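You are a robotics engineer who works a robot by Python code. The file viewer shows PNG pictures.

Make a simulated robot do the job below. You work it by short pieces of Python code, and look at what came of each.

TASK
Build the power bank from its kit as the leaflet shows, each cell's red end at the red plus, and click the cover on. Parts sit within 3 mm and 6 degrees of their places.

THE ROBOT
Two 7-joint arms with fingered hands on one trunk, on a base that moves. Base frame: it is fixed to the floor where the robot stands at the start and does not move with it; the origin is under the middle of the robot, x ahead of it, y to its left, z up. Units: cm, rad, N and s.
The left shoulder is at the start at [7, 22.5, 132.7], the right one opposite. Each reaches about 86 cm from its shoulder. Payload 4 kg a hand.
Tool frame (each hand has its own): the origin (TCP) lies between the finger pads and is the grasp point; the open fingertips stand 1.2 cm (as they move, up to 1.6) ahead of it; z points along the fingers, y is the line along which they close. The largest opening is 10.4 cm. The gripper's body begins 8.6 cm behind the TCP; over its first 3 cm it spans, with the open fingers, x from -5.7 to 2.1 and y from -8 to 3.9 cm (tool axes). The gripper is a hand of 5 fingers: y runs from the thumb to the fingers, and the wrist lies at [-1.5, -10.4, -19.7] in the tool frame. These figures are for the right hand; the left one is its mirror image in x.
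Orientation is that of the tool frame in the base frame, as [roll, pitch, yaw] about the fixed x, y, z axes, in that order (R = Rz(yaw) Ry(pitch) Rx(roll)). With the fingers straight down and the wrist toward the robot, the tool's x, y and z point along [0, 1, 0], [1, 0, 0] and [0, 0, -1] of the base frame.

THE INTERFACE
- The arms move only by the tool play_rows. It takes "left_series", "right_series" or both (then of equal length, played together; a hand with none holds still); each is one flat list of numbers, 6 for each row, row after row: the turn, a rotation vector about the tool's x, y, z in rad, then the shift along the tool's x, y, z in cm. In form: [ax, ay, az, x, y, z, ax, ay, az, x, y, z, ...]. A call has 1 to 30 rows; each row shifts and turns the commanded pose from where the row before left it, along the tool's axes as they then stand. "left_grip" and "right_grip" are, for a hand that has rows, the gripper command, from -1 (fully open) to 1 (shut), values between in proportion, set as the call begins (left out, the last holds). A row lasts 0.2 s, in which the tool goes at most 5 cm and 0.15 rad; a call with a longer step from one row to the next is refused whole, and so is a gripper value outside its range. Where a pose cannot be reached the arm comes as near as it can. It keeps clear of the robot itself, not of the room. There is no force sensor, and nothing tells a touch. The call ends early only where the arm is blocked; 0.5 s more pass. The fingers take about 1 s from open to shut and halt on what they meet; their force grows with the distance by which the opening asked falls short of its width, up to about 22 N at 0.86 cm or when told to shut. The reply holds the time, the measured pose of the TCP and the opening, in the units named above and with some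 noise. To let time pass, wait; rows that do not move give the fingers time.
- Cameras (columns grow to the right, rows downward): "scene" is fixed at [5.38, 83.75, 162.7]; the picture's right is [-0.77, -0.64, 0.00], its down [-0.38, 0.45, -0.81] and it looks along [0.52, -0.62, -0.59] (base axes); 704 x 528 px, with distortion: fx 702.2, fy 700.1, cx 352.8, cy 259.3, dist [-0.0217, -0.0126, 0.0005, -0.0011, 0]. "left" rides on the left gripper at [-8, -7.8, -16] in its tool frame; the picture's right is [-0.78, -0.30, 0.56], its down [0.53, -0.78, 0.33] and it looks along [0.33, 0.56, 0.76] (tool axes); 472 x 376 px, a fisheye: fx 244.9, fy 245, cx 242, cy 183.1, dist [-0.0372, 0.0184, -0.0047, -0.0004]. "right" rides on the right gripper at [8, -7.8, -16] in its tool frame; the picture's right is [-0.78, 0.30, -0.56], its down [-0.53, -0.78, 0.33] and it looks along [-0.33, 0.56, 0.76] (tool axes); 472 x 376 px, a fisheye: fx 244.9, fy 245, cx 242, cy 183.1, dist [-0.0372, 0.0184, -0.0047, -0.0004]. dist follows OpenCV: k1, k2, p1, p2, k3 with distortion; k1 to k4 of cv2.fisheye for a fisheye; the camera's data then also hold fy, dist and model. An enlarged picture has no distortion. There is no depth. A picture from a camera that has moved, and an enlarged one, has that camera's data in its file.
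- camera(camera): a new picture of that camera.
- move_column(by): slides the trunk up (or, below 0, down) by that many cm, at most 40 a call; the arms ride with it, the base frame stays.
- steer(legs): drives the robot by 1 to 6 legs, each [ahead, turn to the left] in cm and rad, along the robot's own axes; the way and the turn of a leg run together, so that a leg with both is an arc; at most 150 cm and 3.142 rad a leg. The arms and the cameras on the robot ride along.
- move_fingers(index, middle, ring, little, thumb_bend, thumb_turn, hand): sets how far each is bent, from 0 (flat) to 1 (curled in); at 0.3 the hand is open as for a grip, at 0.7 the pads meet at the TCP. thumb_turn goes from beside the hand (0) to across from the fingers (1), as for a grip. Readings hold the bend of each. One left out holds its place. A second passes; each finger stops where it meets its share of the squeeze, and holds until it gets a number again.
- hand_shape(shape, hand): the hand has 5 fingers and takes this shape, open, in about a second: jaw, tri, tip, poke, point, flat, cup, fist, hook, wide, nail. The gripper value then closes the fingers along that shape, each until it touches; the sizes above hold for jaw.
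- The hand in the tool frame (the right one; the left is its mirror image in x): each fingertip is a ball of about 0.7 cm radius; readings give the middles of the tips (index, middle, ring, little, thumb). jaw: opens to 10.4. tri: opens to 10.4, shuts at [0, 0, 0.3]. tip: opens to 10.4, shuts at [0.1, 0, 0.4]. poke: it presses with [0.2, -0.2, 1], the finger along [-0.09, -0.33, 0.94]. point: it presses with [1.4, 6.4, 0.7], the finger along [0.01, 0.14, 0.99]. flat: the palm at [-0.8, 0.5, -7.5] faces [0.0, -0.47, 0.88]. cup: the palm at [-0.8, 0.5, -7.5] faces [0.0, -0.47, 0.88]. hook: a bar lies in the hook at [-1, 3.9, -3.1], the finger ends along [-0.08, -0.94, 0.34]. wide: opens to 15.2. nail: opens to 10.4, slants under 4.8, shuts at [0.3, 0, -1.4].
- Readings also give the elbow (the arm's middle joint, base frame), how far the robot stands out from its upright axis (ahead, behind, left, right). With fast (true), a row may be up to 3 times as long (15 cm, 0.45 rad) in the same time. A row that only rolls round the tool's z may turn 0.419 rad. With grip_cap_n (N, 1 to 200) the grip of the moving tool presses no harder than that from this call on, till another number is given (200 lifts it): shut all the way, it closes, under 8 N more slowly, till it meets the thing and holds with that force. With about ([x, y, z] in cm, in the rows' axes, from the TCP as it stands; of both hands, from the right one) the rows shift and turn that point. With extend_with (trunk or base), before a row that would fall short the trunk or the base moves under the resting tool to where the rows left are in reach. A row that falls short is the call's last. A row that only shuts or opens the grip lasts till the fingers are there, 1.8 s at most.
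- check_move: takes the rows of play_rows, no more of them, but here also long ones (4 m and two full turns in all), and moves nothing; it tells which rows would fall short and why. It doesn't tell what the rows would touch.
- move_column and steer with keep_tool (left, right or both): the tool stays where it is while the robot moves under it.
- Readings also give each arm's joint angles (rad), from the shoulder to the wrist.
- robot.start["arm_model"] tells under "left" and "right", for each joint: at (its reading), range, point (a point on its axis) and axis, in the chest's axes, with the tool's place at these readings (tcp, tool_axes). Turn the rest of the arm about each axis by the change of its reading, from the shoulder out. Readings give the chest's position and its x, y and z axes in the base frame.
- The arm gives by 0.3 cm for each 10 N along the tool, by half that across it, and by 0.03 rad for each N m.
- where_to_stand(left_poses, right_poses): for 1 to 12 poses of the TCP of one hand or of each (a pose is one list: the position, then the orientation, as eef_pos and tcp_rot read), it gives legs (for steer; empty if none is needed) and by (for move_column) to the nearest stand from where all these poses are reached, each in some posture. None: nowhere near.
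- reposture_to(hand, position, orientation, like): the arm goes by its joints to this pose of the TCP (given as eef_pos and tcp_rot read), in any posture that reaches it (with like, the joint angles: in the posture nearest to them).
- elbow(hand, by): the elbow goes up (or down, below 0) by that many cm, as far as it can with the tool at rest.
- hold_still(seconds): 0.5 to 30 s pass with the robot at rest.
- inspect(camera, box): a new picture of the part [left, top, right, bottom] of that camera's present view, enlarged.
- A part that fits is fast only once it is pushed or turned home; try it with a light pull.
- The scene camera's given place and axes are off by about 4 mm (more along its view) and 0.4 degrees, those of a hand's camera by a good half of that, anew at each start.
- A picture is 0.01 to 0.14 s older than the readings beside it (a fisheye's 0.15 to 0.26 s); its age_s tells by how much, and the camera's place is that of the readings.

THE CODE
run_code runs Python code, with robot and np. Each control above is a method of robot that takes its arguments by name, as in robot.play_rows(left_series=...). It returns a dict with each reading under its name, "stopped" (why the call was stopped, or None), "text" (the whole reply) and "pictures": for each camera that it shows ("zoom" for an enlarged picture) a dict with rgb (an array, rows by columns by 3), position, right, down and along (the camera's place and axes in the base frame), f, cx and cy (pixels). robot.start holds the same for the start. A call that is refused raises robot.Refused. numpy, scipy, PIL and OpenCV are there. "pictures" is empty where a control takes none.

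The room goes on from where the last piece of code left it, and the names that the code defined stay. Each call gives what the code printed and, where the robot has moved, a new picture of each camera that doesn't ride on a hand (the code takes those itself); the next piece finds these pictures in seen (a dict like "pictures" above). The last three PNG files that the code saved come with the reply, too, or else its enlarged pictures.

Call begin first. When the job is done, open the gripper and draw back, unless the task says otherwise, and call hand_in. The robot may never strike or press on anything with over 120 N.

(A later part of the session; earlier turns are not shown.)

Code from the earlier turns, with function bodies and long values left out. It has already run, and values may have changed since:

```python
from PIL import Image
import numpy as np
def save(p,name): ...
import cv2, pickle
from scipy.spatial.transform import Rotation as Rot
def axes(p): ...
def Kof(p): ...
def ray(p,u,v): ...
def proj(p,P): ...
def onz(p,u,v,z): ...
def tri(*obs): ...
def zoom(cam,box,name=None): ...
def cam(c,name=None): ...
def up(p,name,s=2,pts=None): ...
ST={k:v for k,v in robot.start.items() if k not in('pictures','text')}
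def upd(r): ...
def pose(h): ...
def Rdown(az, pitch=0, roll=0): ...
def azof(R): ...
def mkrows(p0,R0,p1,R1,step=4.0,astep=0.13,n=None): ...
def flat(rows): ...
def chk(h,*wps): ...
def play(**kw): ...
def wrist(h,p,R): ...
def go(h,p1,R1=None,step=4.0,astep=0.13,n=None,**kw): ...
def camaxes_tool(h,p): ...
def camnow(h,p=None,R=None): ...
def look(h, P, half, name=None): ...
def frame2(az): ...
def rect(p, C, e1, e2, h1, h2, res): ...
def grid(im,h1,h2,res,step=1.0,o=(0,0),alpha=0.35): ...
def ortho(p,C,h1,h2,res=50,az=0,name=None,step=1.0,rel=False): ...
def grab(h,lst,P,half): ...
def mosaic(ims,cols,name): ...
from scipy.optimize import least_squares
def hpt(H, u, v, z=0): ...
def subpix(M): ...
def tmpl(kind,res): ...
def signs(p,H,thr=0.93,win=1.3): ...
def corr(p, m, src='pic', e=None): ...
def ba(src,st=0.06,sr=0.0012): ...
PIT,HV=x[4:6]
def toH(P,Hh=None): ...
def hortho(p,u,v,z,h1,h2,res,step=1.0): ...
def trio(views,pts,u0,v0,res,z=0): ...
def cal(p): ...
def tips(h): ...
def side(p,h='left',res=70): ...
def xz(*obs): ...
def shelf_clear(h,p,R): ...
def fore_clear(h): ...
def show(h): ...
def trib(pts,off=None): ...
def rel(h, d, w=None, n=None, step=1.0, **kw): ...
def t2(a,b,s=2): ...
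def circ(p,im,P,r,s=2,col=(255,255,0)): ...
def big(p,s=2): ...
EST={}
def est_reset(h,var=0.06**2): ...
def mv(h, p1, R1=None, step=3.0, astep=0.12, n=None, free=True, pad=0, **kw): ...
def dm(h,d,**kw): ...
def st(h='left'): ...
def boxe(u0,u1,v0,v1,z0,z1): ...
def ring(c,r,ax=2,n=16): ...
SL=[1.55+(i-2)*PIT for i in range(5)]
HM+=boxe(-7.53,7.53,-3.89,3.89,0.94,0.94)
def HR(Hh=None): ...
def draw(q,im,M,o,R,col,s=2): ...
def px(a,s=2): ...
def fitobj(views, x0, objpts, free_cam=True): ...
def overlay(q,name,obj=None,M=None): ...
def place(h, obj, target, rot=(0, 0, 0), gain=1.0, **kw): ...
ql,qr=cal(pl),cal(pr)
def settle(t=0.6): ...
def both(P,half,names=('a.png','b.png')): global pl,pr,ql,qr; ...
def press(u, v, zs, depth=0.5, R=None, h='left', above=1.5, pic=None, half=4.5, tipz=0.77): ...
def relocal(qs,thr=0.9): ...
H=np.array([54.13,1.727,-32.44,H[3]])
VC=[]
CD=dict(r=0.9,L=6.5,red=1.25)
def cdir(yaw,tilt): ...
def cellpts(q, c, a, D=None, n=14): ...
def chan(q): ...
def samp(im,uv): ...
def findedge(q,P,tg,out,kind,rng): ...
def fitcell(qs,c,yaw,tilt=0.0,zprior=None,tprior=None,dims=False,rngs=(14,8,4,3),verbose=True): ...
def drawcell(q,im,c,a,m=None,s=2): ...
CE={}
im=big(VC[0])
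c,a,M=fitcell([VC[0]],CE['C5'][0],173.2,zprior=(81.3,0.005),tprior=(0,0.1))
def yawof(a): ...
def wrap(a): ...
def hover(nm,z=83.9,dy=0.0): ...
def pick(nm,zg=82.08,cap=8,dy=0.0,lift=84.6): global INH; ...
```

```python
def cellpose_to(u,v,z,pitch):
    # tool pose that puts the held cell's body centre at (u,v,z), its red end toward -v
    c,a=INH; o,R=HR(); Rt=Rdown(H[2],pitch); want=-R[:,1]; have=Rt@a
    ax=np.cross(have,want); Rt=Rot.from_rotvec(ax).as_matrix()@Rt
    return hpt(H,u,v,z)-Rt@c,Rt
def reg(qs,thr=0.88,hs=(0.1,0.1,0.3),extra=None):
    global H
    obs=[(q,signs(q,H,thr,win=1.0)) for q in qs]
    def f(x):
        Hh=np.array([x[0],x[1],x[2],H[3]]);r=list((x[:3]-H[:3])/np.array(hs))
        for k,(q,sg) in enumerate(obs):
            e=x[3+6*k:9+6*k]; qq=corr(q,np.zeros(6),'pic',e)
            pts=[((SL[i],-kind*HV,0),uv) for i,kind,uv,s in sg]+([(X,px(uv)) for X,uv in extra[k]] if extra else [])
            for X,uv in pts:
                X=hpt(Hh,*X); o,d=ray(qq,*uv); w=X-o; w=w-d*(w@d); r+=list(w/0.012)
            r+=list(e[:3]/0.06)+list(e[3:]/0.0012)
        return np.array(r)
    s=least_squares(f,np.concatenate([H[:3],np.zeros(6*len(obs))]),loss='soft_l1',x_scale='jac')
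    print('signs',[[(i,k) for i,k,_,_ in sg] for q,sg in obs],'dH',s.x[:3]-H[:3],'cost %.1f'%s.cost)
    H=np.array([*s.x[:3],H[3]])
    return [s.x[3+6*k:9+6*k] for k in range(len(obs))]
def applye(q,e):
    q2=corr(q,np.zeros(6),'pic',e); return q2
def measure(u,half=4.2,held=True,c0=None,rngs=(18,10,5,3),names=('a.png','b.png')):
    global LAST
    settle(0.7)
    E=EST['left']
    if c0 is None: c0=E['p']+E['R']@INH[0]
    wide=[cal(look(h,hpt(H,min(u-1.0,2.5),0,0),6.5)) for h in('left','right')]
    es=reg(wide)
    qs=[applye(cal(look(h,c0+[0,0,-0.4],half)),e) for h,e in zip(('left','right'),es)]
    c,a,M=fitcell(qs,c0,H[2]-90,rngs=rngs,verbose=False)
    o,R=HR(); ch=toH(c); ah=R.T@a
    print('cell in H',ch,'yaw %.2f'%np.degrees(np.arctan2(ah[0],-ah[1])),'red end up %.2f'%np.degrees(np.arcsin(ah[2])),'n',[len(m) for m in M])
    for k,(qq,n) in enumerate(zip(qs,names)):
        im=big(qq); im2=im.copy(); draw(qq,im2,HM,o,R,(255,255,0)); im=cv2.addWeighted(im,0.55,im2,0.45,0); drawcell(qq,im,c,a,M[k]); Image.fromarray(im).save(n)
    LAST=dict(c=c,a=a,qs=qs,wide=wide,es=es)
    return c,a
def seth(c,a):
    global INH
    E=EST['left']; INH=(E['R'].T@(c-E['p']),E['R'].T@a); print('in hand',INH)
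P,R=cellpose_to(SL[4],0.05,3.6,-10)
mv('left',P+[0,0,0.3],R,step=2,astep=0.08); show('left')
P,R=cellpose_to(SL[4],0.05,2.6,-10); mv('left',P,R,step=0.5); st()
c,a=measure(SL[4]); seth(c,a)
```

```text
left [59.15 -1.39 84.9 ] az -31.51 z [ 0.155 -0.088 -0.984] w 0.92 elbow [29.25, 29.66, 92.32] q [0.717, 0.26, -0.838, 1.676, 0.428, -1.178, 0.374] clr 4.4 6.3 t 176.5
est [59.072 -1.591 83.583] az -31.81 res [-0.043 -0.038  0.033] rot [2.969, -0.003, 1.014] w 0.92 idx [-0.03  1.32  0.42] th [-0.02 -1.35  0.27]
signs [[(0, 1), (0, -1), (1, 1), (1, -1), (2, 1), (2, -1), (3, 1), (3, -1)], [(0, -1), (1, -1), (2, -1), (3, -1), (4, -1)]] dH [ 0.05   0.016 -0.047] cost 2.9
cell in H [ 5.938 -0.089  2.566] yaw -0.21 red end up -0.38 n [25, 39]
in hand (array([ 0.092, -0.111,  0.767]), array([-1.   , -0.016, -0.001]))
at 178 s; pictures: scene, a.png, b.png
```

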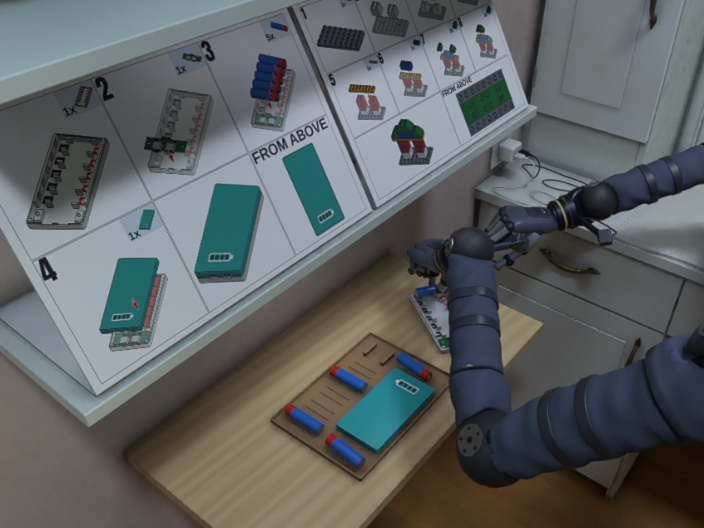

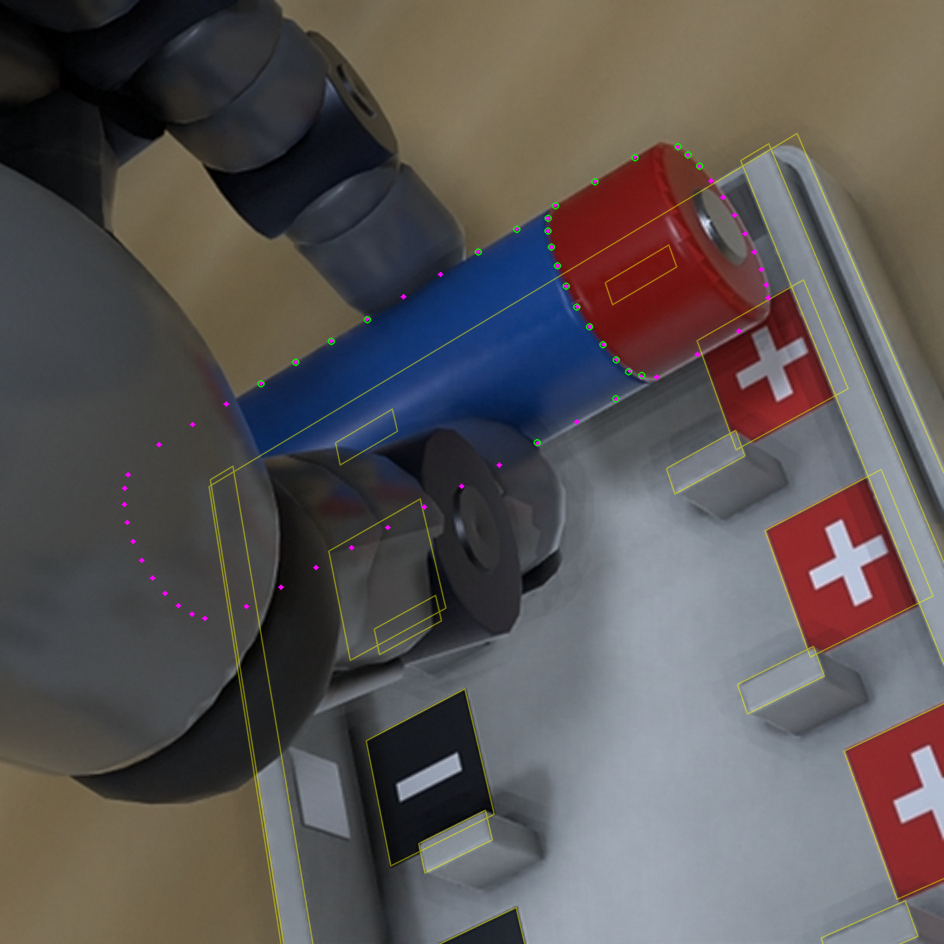

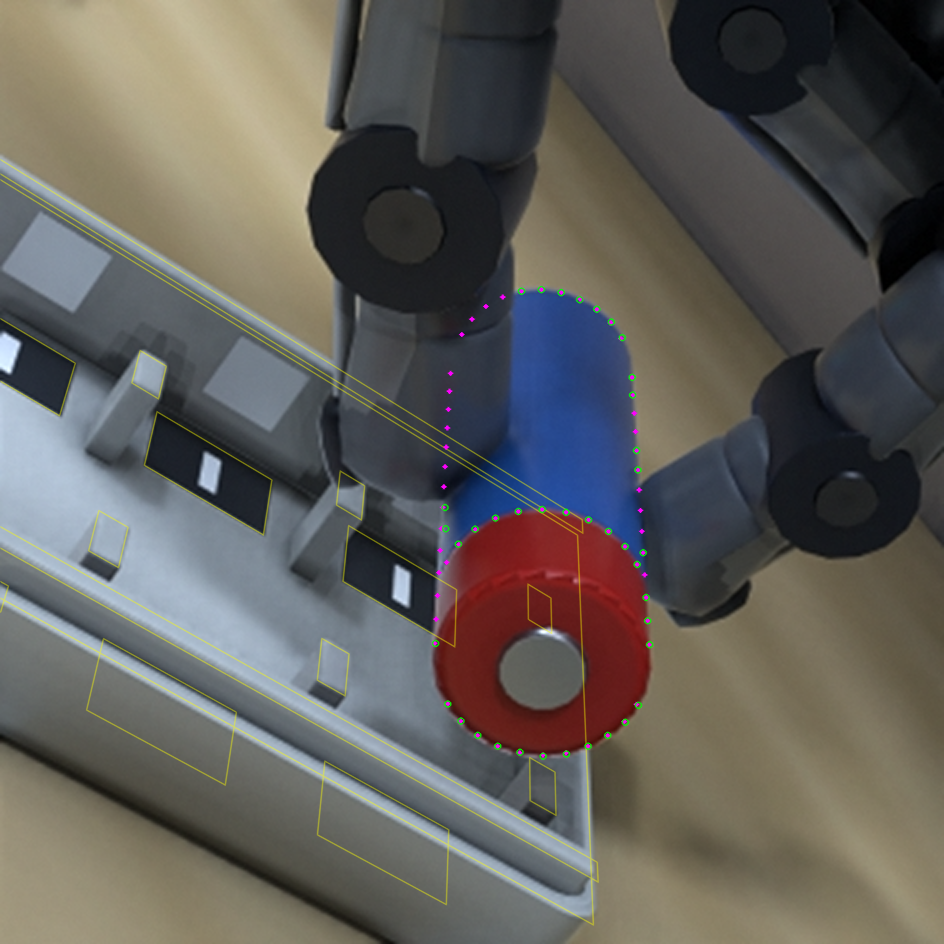

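```python
def tocell(u,v,z,step=0.3,free=True,rot=True):
    E=EST['left']; o,R=HR(); Rt=E['R']
    if rot: Rt=Rot.from_rotvec(np.cross(Rt@INH[1],-R[:,1])).as_matrix()@Rt
    E0=(E['v'],E['vr']); E['v']=1e-6;E['vr']=1e-9
    r=mv('left',hpt(H,u,v,z)-Rt@INH[0],Rt,step=step,free=False,pad=1); E['v'],E['vr']=E0
    st(); return r
tocell(SL[4],0.04,2.22)
c,a=measure(SL[4],rngs=(10,5,3)); seth(c,a)
```

```text
est [59.177 -1.499 83.238] az -31.53 res [-0.127 -0.131 -0.198] rot [2.973, 0.005, 1.015] w 0.92 idx [-0.03  1.32  0.42] th [-0.02 -1.35  0.27]
signs [[(0, 1), (0, -1), (1, 1), (1, -1), (2, 1), (2, -1), (3, 1), (3, -1)], [(0, -1), (1, -1), (2, -1), (3, -1), (4, -1)]] dH [ 0.035 -0.023  0.002] cost 3.1
cell in H [ 6.008 -0.086  2.233] yaw 0.40 red end up 0.54 n [25, 41]
in hand (array([-0.036, -0.039,  0.767]), array([-1.   , -0.008, -0.009]))
at 180 s; pictures: scene, a.png, b.png
```

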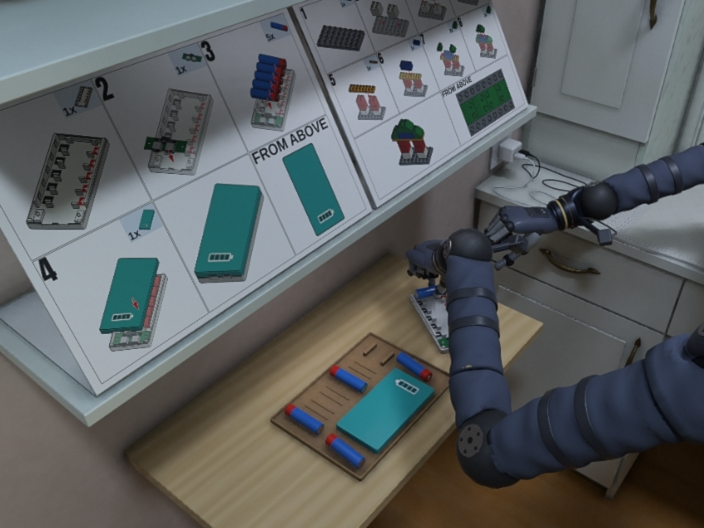

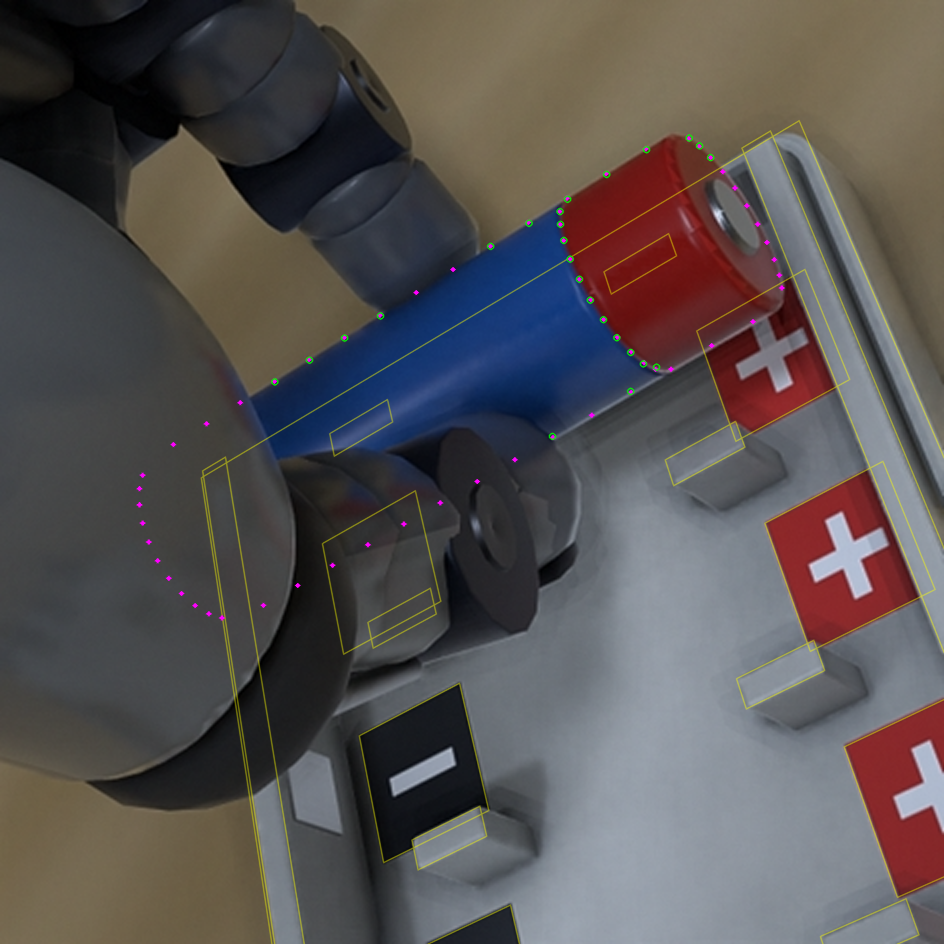

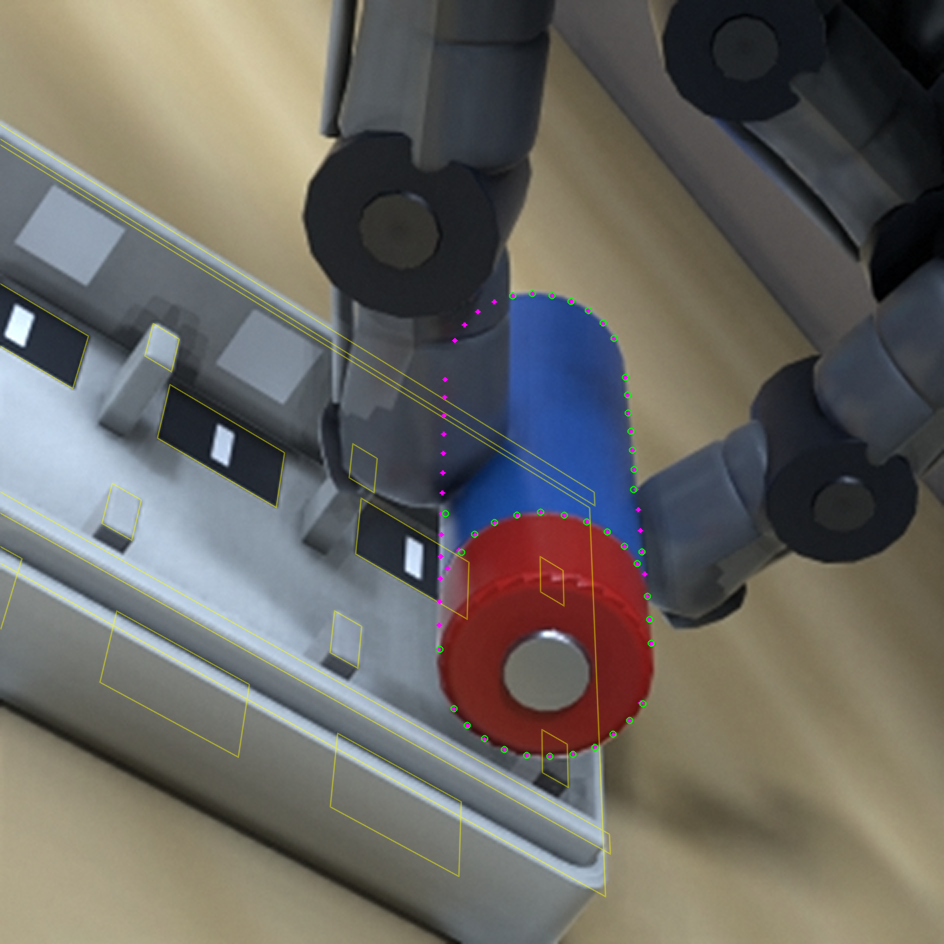

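```python
tocell(SL[4],0.04,2.2,rot=False)
c,a=measure(SL[4],rngs=(10,5,3),names=()); seth(c,a)
```

```text
est [59.219 -1.376 83.206] az -31.53 res [-0.109 -0.114 -0.096] rot [2.973, 0.005, 1.015] w 1.17 idx [-0.03  1.32  0.42] th [-0.02 -1.35  0.27]
signs [[(0, 1), (0, -1), (1, 1), (1, -1), (2, 1), (2, -1), (3, 1), (3, -1)], [(0, -1), (1, -1), (2, -1), (3, -1), (4, -1)]] dH [ 0.001 -0.006 -0.03 ] cost 2.6
cell in H [5.956 0.031 2.204] yaw 0.48 red end up 0.60 n [27, 40]
in hand (array([-0.052, -0.056,  0.76 ]), array([-1.   , -0.007, -0.009]))
at 181 s; pictures: scene, 339_zoom.png, 340_zoom.png, 341_zoom.png
```

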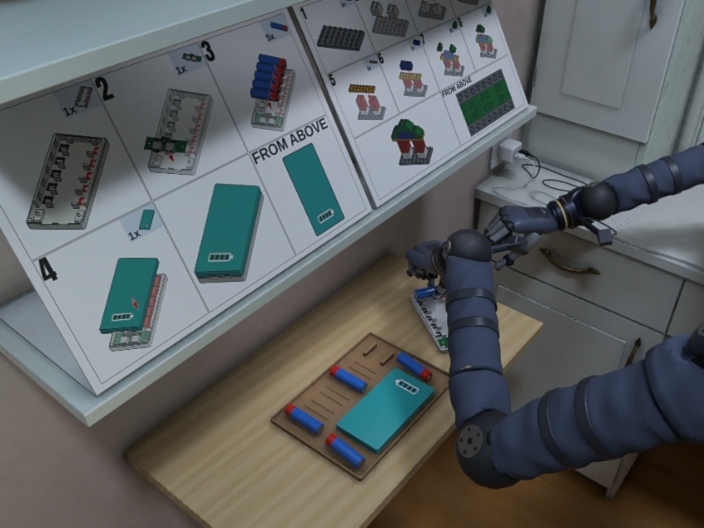

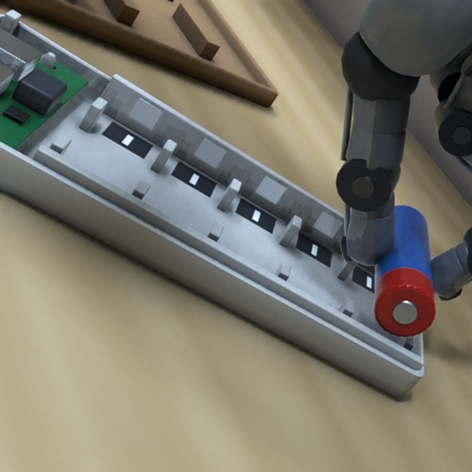

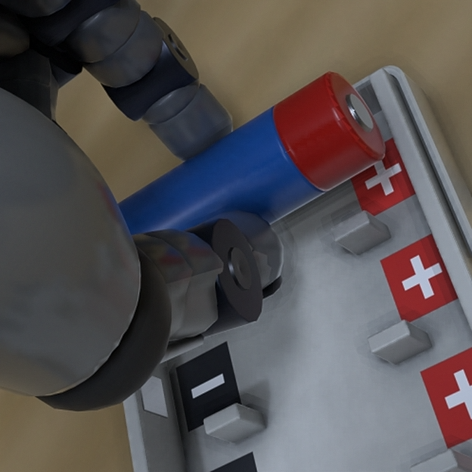

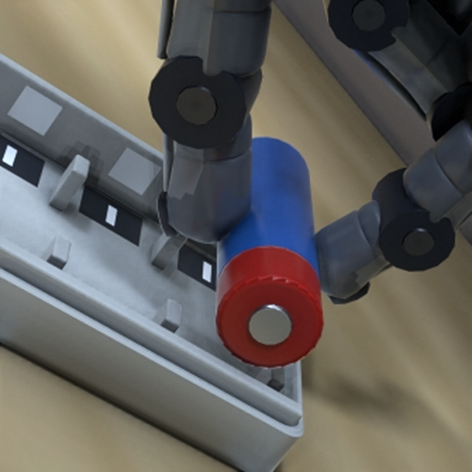

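```python
tocell(SL[4],0.04,1.7,rot=False,step=0.15)
c,a=measure(SL[4],rngs=(10,5,3),names=()); seth(c,a)
if abs(a[2])<0.03 and toH(c)[2]<1.8:
    tocell(SL[4],0.04,1.25,rot=False,step=0.15)
    c,a=measure(SL[4],rngs=(10,5,3))
```

```text
est [59.243 -1.379 82.701] az -31.53 res [-0.023 -0.121 -0.001] rot [2.973, 0.005, 1.015] w 1.17 idx [-0.03  1.32  0.42] th [-0.02 -1.35  0.27]
signs [[(0, 1), (0, -1), (1, 1), (1, -1), (2, 1), (2, -1), (3, 1), (3, -1)], [(0, -1), (1, -1), (2, -1), (3, -1)]] dH [ 0.017 -0.002  0.091] cost 1.7
cell in H [5.993 0.032 1.716] yaw 0.37 red end up 0.61 n [25, 34]
in hand (array([-0.044, -0.023,  0.749]), array([-1.   , -0.007, -0.01 ]))
est [59.234 -1.364 82.235] az -31.53 res [-0.184 -0.176  0.545] rot [2.97, 0.006, 1.014] w 1.18 idx [-0.03  1.32  0.42] th [-0.02 -1.35  0.27]
signs [[(0, 1), (0, -1), (1, 1), (1, -1), (2, 1), (2, -1), (3, 1), (3, -1)], [(0, -1), (1, -1), (2, -1), (3, -1)]] dH [-0.049 -0.006 -0.22 ] cost 3.2
cell in H [6.034 0.005 1.508] yaw -0.81 red end up 1.99 n [24, 24]
at 185 s; pictures: scene, a.png, b.png
```

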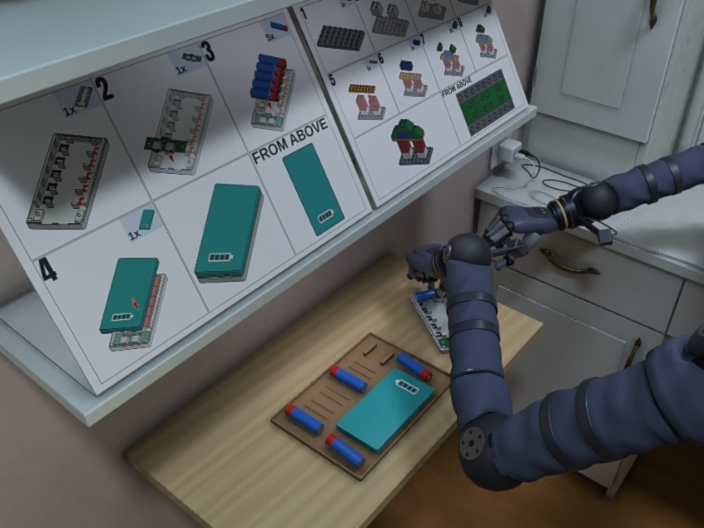

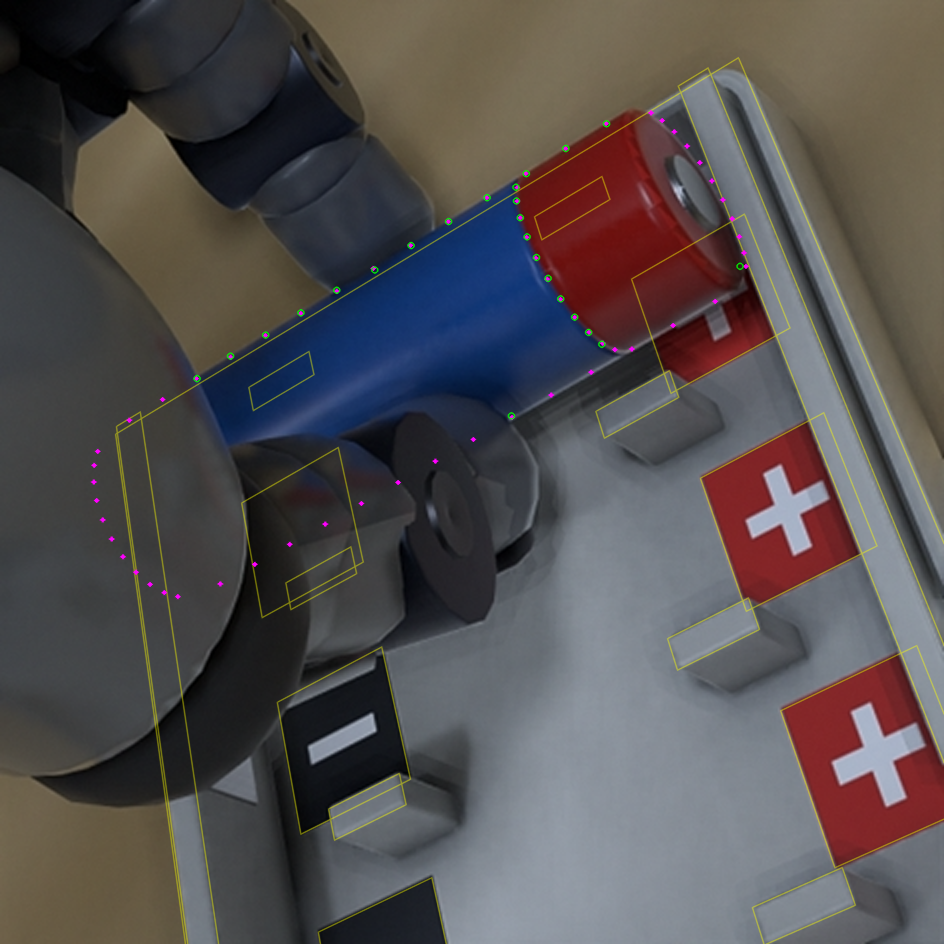

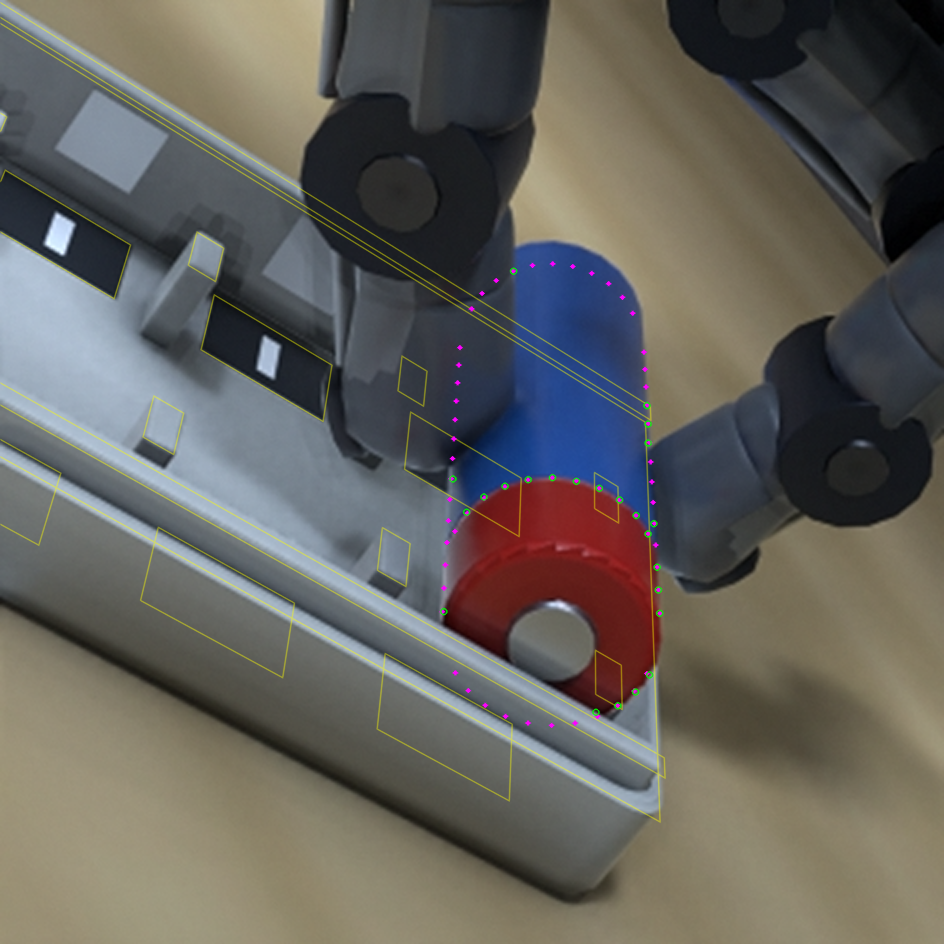

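```python
qs=LAST['qs']; c,a,M=fitcell(qs,hpt(H,6,0.03,1.68),H[2]-90,rngs=(12,8,5,3))
o,R=HR(); print(toH(c),R.T@a)
up(look('left',hpt(H,6,-3.2,1.2),1.8),'a.png'); up(look('right',hpt(H,6,-1.5,1.2),2.6),'b.png')
up(look('scene',hpt(H,6,1,1.2),6),'c.png',1)
```

```text
cell [59.238 -1.482 81.828] yaw -121.84 tilt -0.15 [] n [22, 35] med px 0.15
[5.975 0.04  1.584] [ 0.014 -1.    -0.003]
at 185 s; pictures: a.png, b.png, c.png
```

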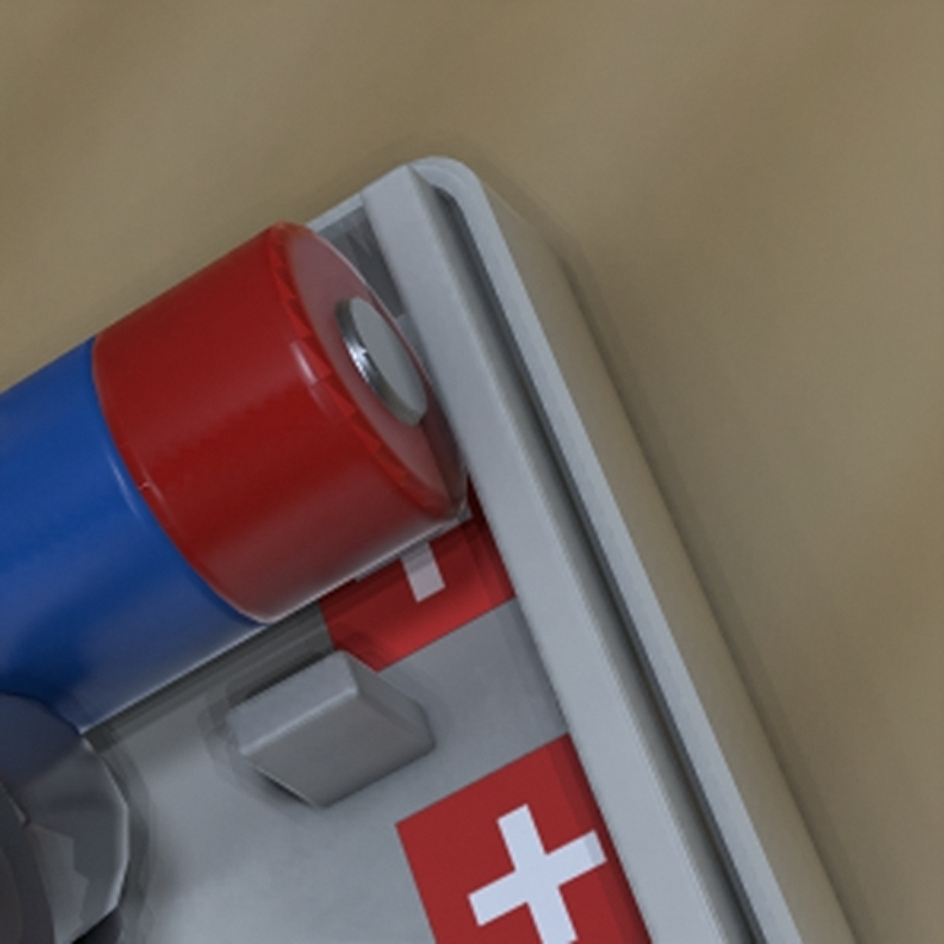

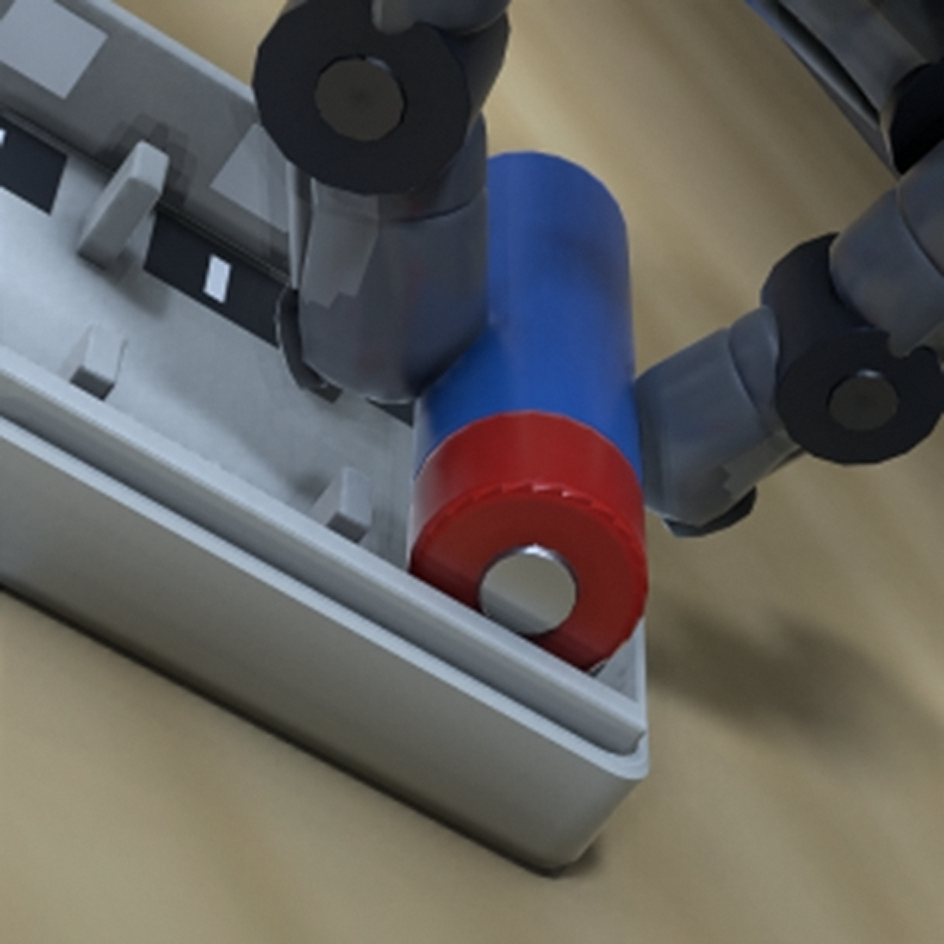

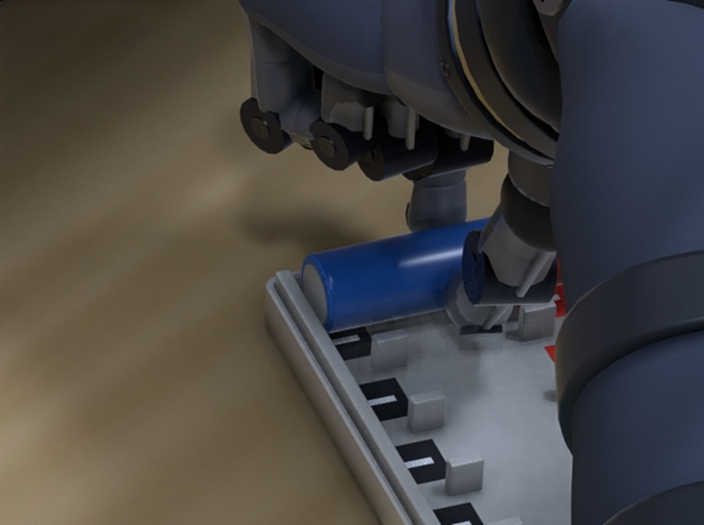

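```python
dm('left',[0,0,0.35],step=0.2,free=False); st()
r=play(left_series=[0]*12,left_grip=0.55); st()
settle(0.5); up(look('right',hpt(H,6,-1.5,1.2),3.2),'c.png')
dm('left',[0,0,2.0],step=0.5); st()
c,a=measure(SL[4],c0=hpt(H,SL[4],0.03,1.2),rngs=(25,14,8,5,3))
```

```text
est [59.234 -1.364 82.585] az -31.53 res [-0.134 -0.126  0.245] rot [2.973, 0.006, 1.017] w 1.18 idx [-0.03  1.32  0.42] th [-0.02 -1.35  0.27]
est [59.234 -1.364 82.585] az -31.53 res [-0.134 -0.126  0.245] rot [2.971, 0.006, 1.017] w 2.27 idx [-0.1   1.89  0.4 ] th [ 0.04 -1.95  0.28]
est [59.176 -1.411 84.624] az -31.68 res [-0.154 -0.126  0.105] rot [2.972, 0.006, 1.014] w 2.27 idx [-0.1   1.89  0.4 ] th [ 0.04 -1.95  0.28]
signs [[(0, 1), (0, -1), (1, 1), (1, -1), (2, 1), (2, -1), (3, 1), (3, -1)], [(0, -1), (1, -1), (2, -1), (3, -1)]] dH [0.016 0.002 0.286] cost 1.7
cell in H [5.975 0.049 1.587] yaw -0.40 red end up -0.34 n [30, 42]
at 193 s; pictures: scene, c.png, a.png, b.png
```

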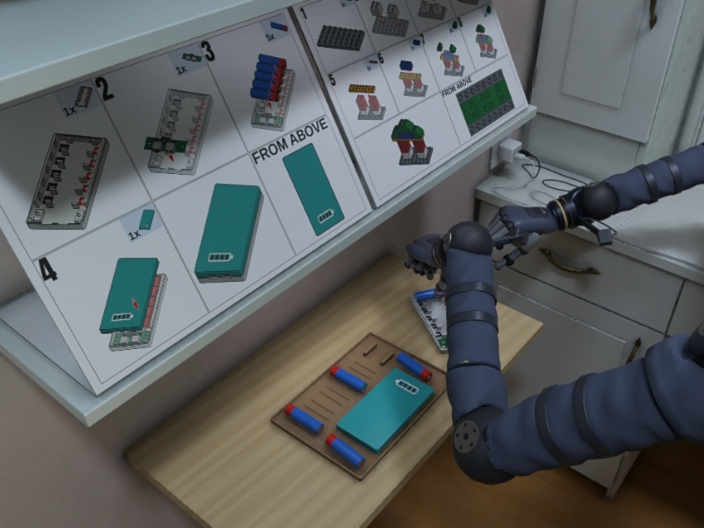

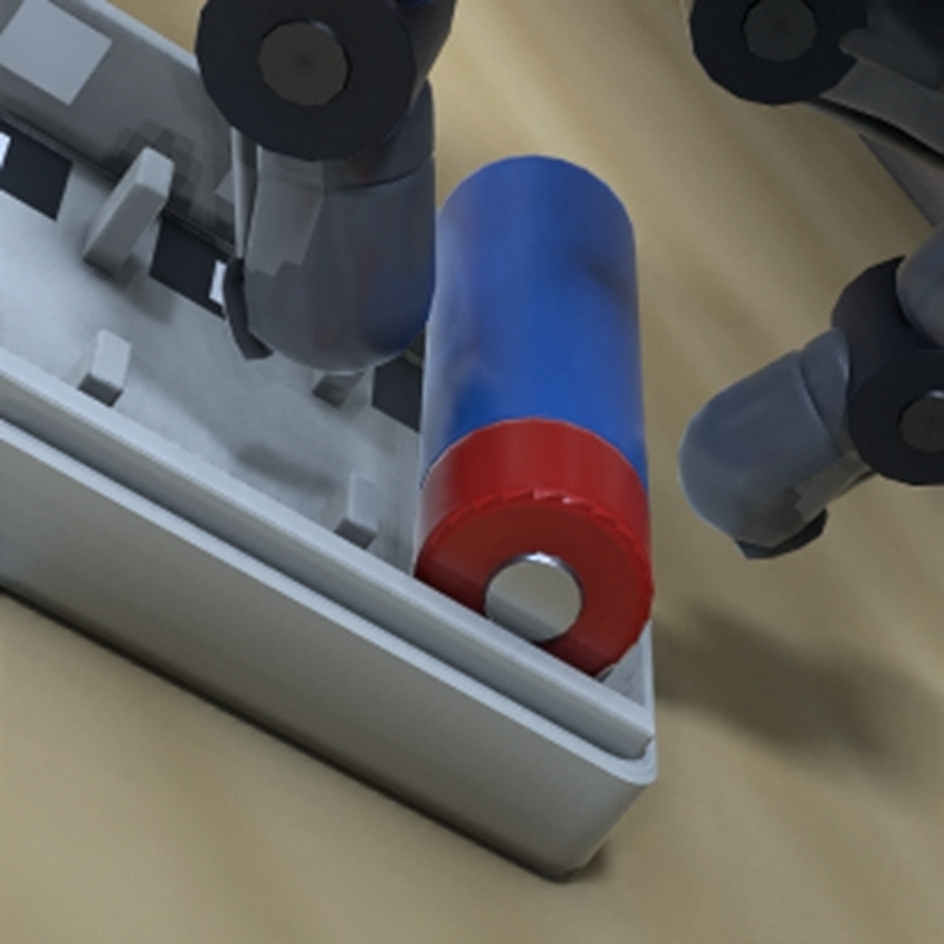

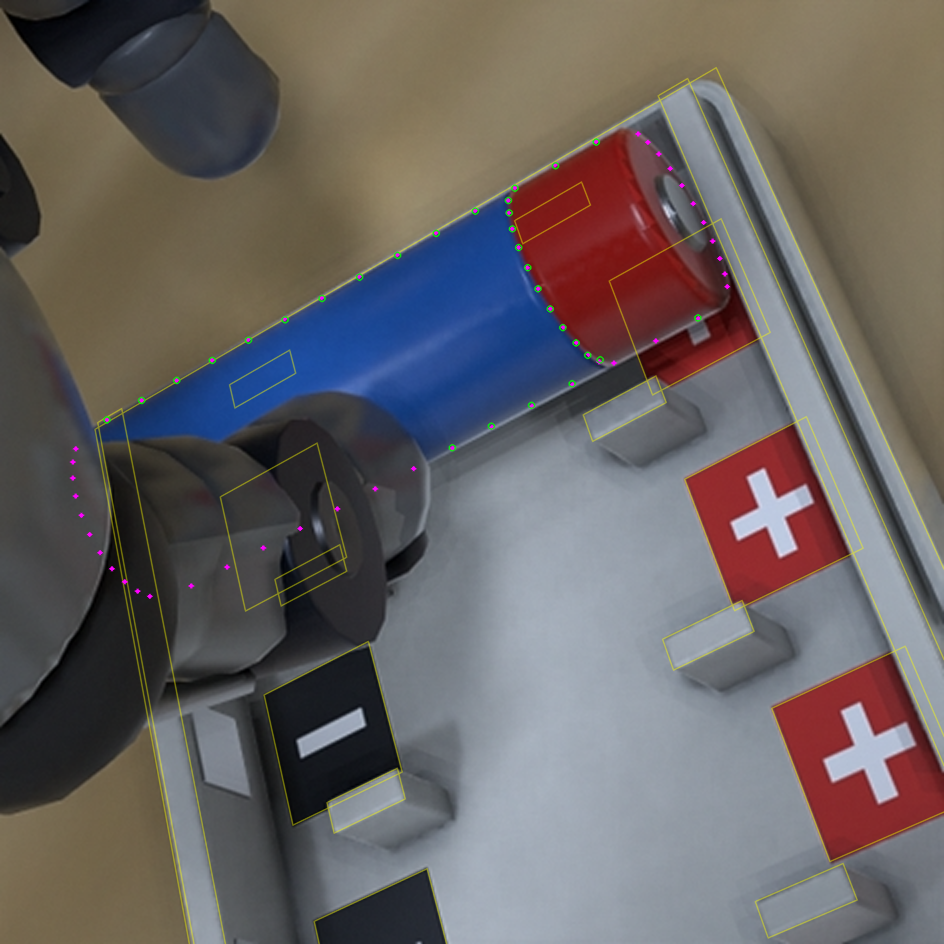

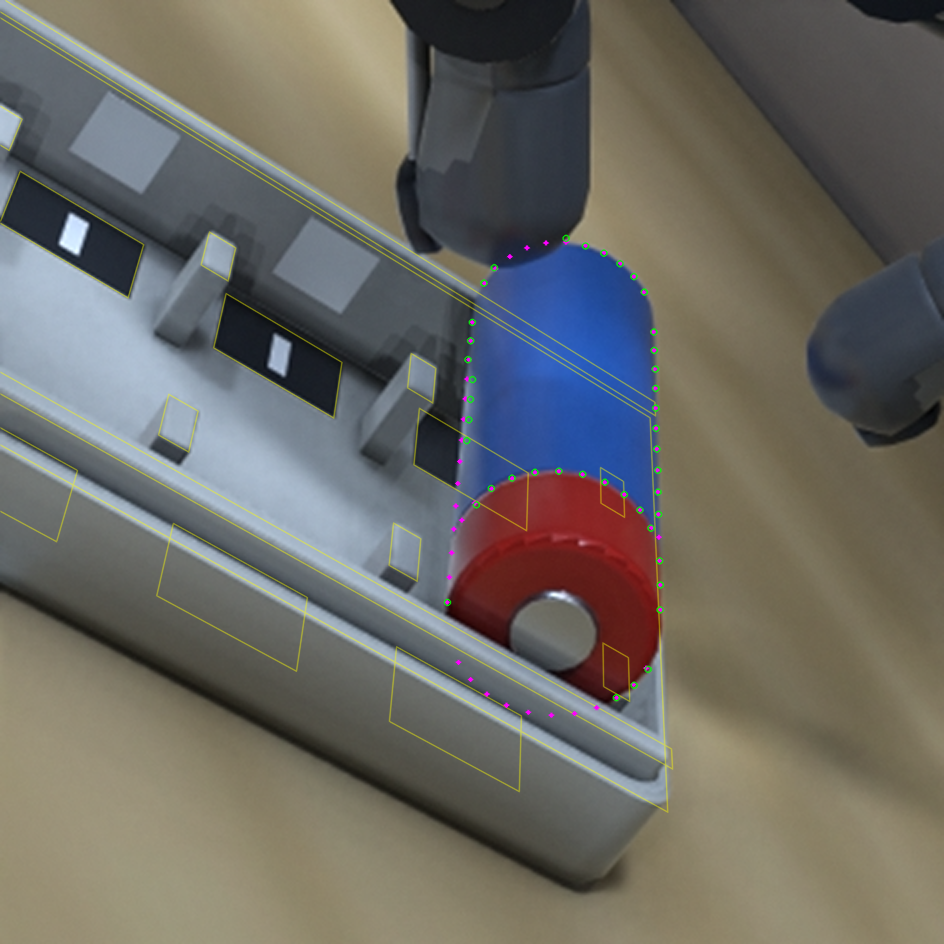

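```python
def poke():
    upd(robot.hand_shape(shape='poke',hand='left')); play(left_series=[0]*6,left_grip=1,grip_cap_n=200); st()
def presscell(i,ztop=2.49,maxd=1.6,v=0.0):
    R=Rdown(H[2],-15); f=np.array(ST['left_fingertips'][0]); off=R@f+np.array([0,0,-0.72])
    C=hpt(H,SL[i]-0.03,v,ztop)-off
    mv('left',C+[0,0,1.0],R,step=1.5,pad=1); mv('left',C+[0,0,0.3],R,step=0.4,pad=1)
    for d in np.arange(0.2,maxd+0.01,0.2):
        r=mv('left',C-[0,0,d],R,step=0.2,free=False,pad=1)
        z=toH(tips('left')[0])
        print('  d %.2f'%d,'res',toH(pose('left')[0])-toH(C-[0,0,d]),'tip',z-[0,0,0.72])
        if r.get('stopped'): break
        if z[2]-0.72<1.9 and d>=ztop-1.8+0.45: break
    settle(0.5); up(look('right',hpt(H,SL[i],-1.5,1.2),3.5),'c.png')
    mv('left',C+[0,0,1.2],R,step=0.5,pad=1)
dm('left',[0,0,0.4],step=0.5)
poke(); presscell(4)
c,a=measure(SL[4],c0=hpt(H,SL[4],0.03,1.0),rngs=(25,14,8,5,3))
```

```text
est [59.163 -1.448 85.006] az -31.70 res [-0.046 -0.129 -0.064] rot [2.972, 0.005, 1.016] w 0.0 idx [-0.26  0.12  0.32] th [-0.62 -0.21 -4.08]
  d 0.20 res [-0.102 -0.244  0.069] tip [ 5.869 -0.203  2.396]
  d 0.40 res [ 0.121 -0.091  0.249] tip [ 6.091 -0.05   2.376]
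  d 0.60 res [-0.001 -0.086  0.299] tip [ 5.969 -0.045  2.226]
  d 0.80 res [ 0.127 -0.194  0.479] tip [ 6.098 -0.153  2.207]
  d 1.00 res [ 0.078 -0.154  0.459] tip [ 6.049 -0.113  1.987]
  d 1.20 res [ 0.193 -0.223  0.589] tip [ 6.164 -0.182  1.917]
  d 1.40 res [0.108 0.042 0.419] tip [6.08  0.083 1.548]
signs [[(0, 1), (0, -1), (1, 1), (1, -1), (2, 1), (2, -1), (3, 1), (3, -1)], [(0, -1), (1, -1), (2, -1), (3, -1)]] dH [-0.04   0.092  0.12 ] cost 4.5
cell in H [5.97  0.05  0.898] yaw -0.24 red end up -0.17 n [36, 38]
at 210 s; pictures: scene, c.png, a.png, b.png
```

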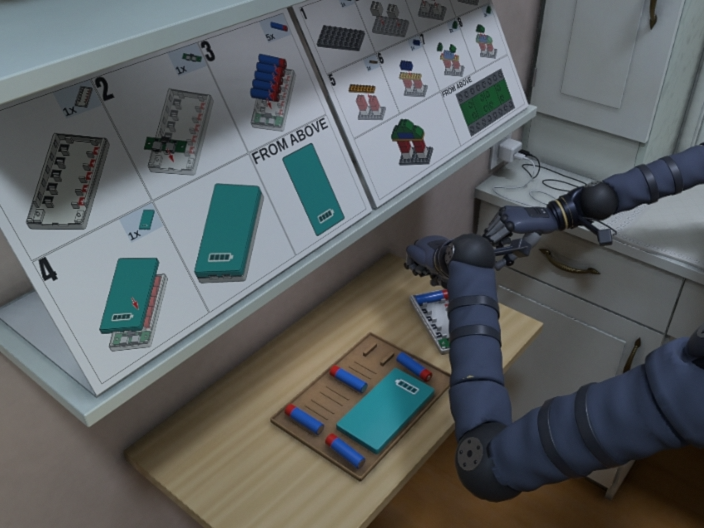

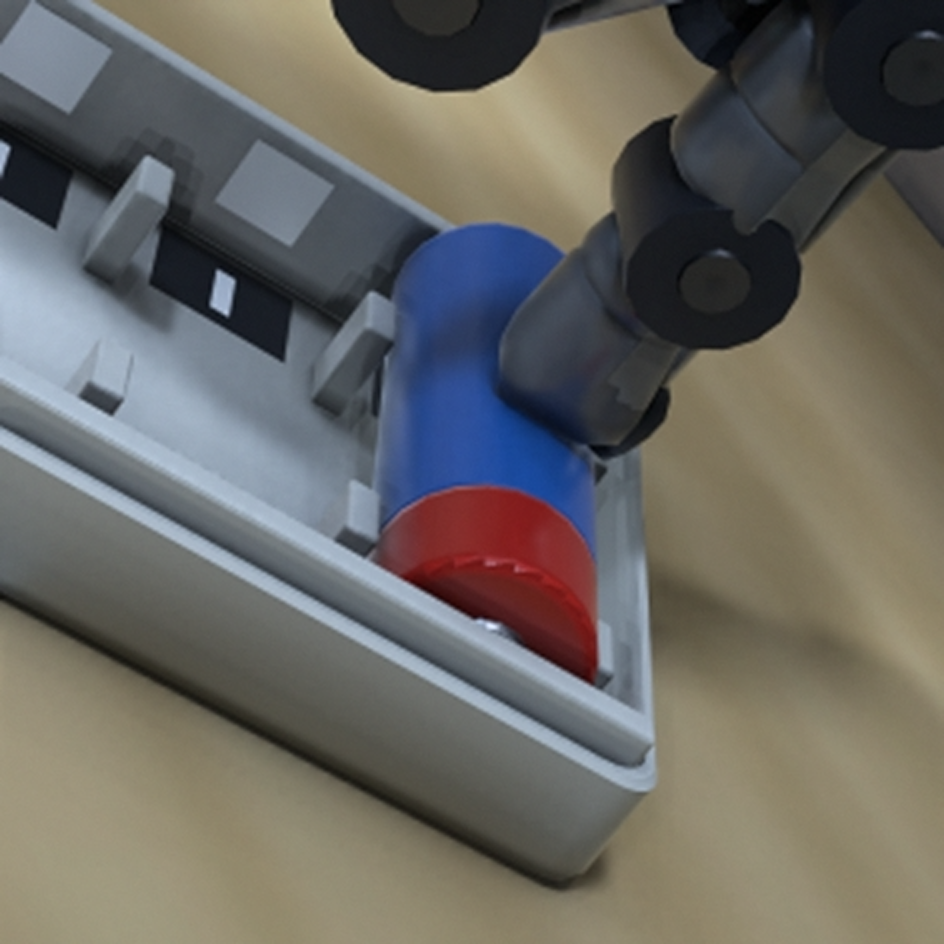

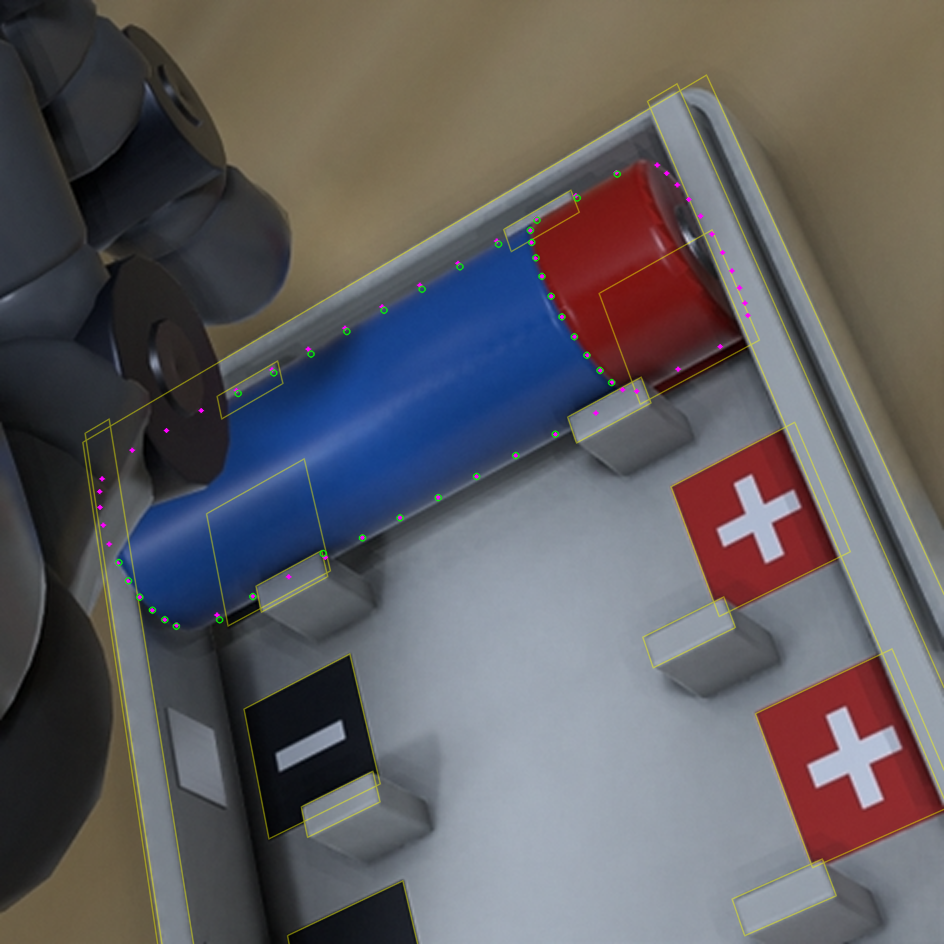

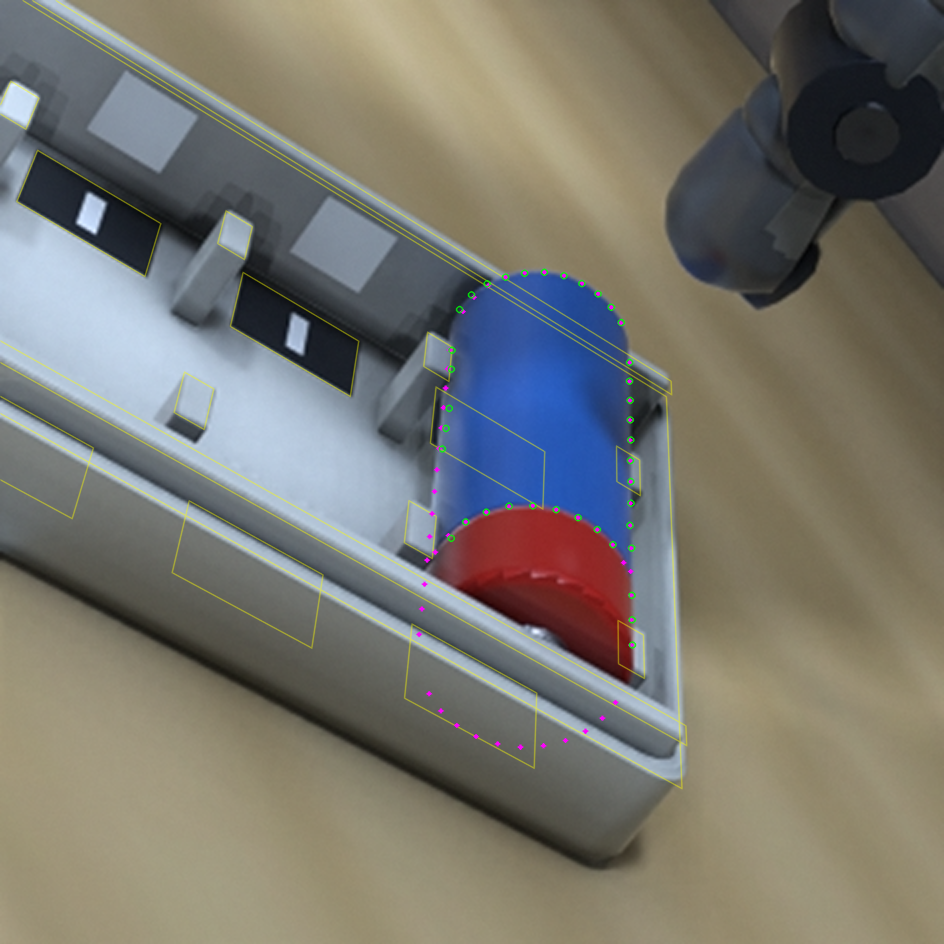

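```python
mv('left',EST['left']['p']+[0,0,0.8],Rdown(H[2]),step=1)
mv('left',[53,21,85.2],Rdown(-50),step=3); 
both([49.5,15.5,81],6.5)
c,a,M=fitcell([ql,qr],CE['C5'][0],173,rngs=(25,14,8,4,3))
```

```text
cell [50.82  15.388 81.327] yaw 172.72 tilt 0.36 [] n [56, 20] med px 0.31
at 214 s; pictures: scene, a.png, b.png
```

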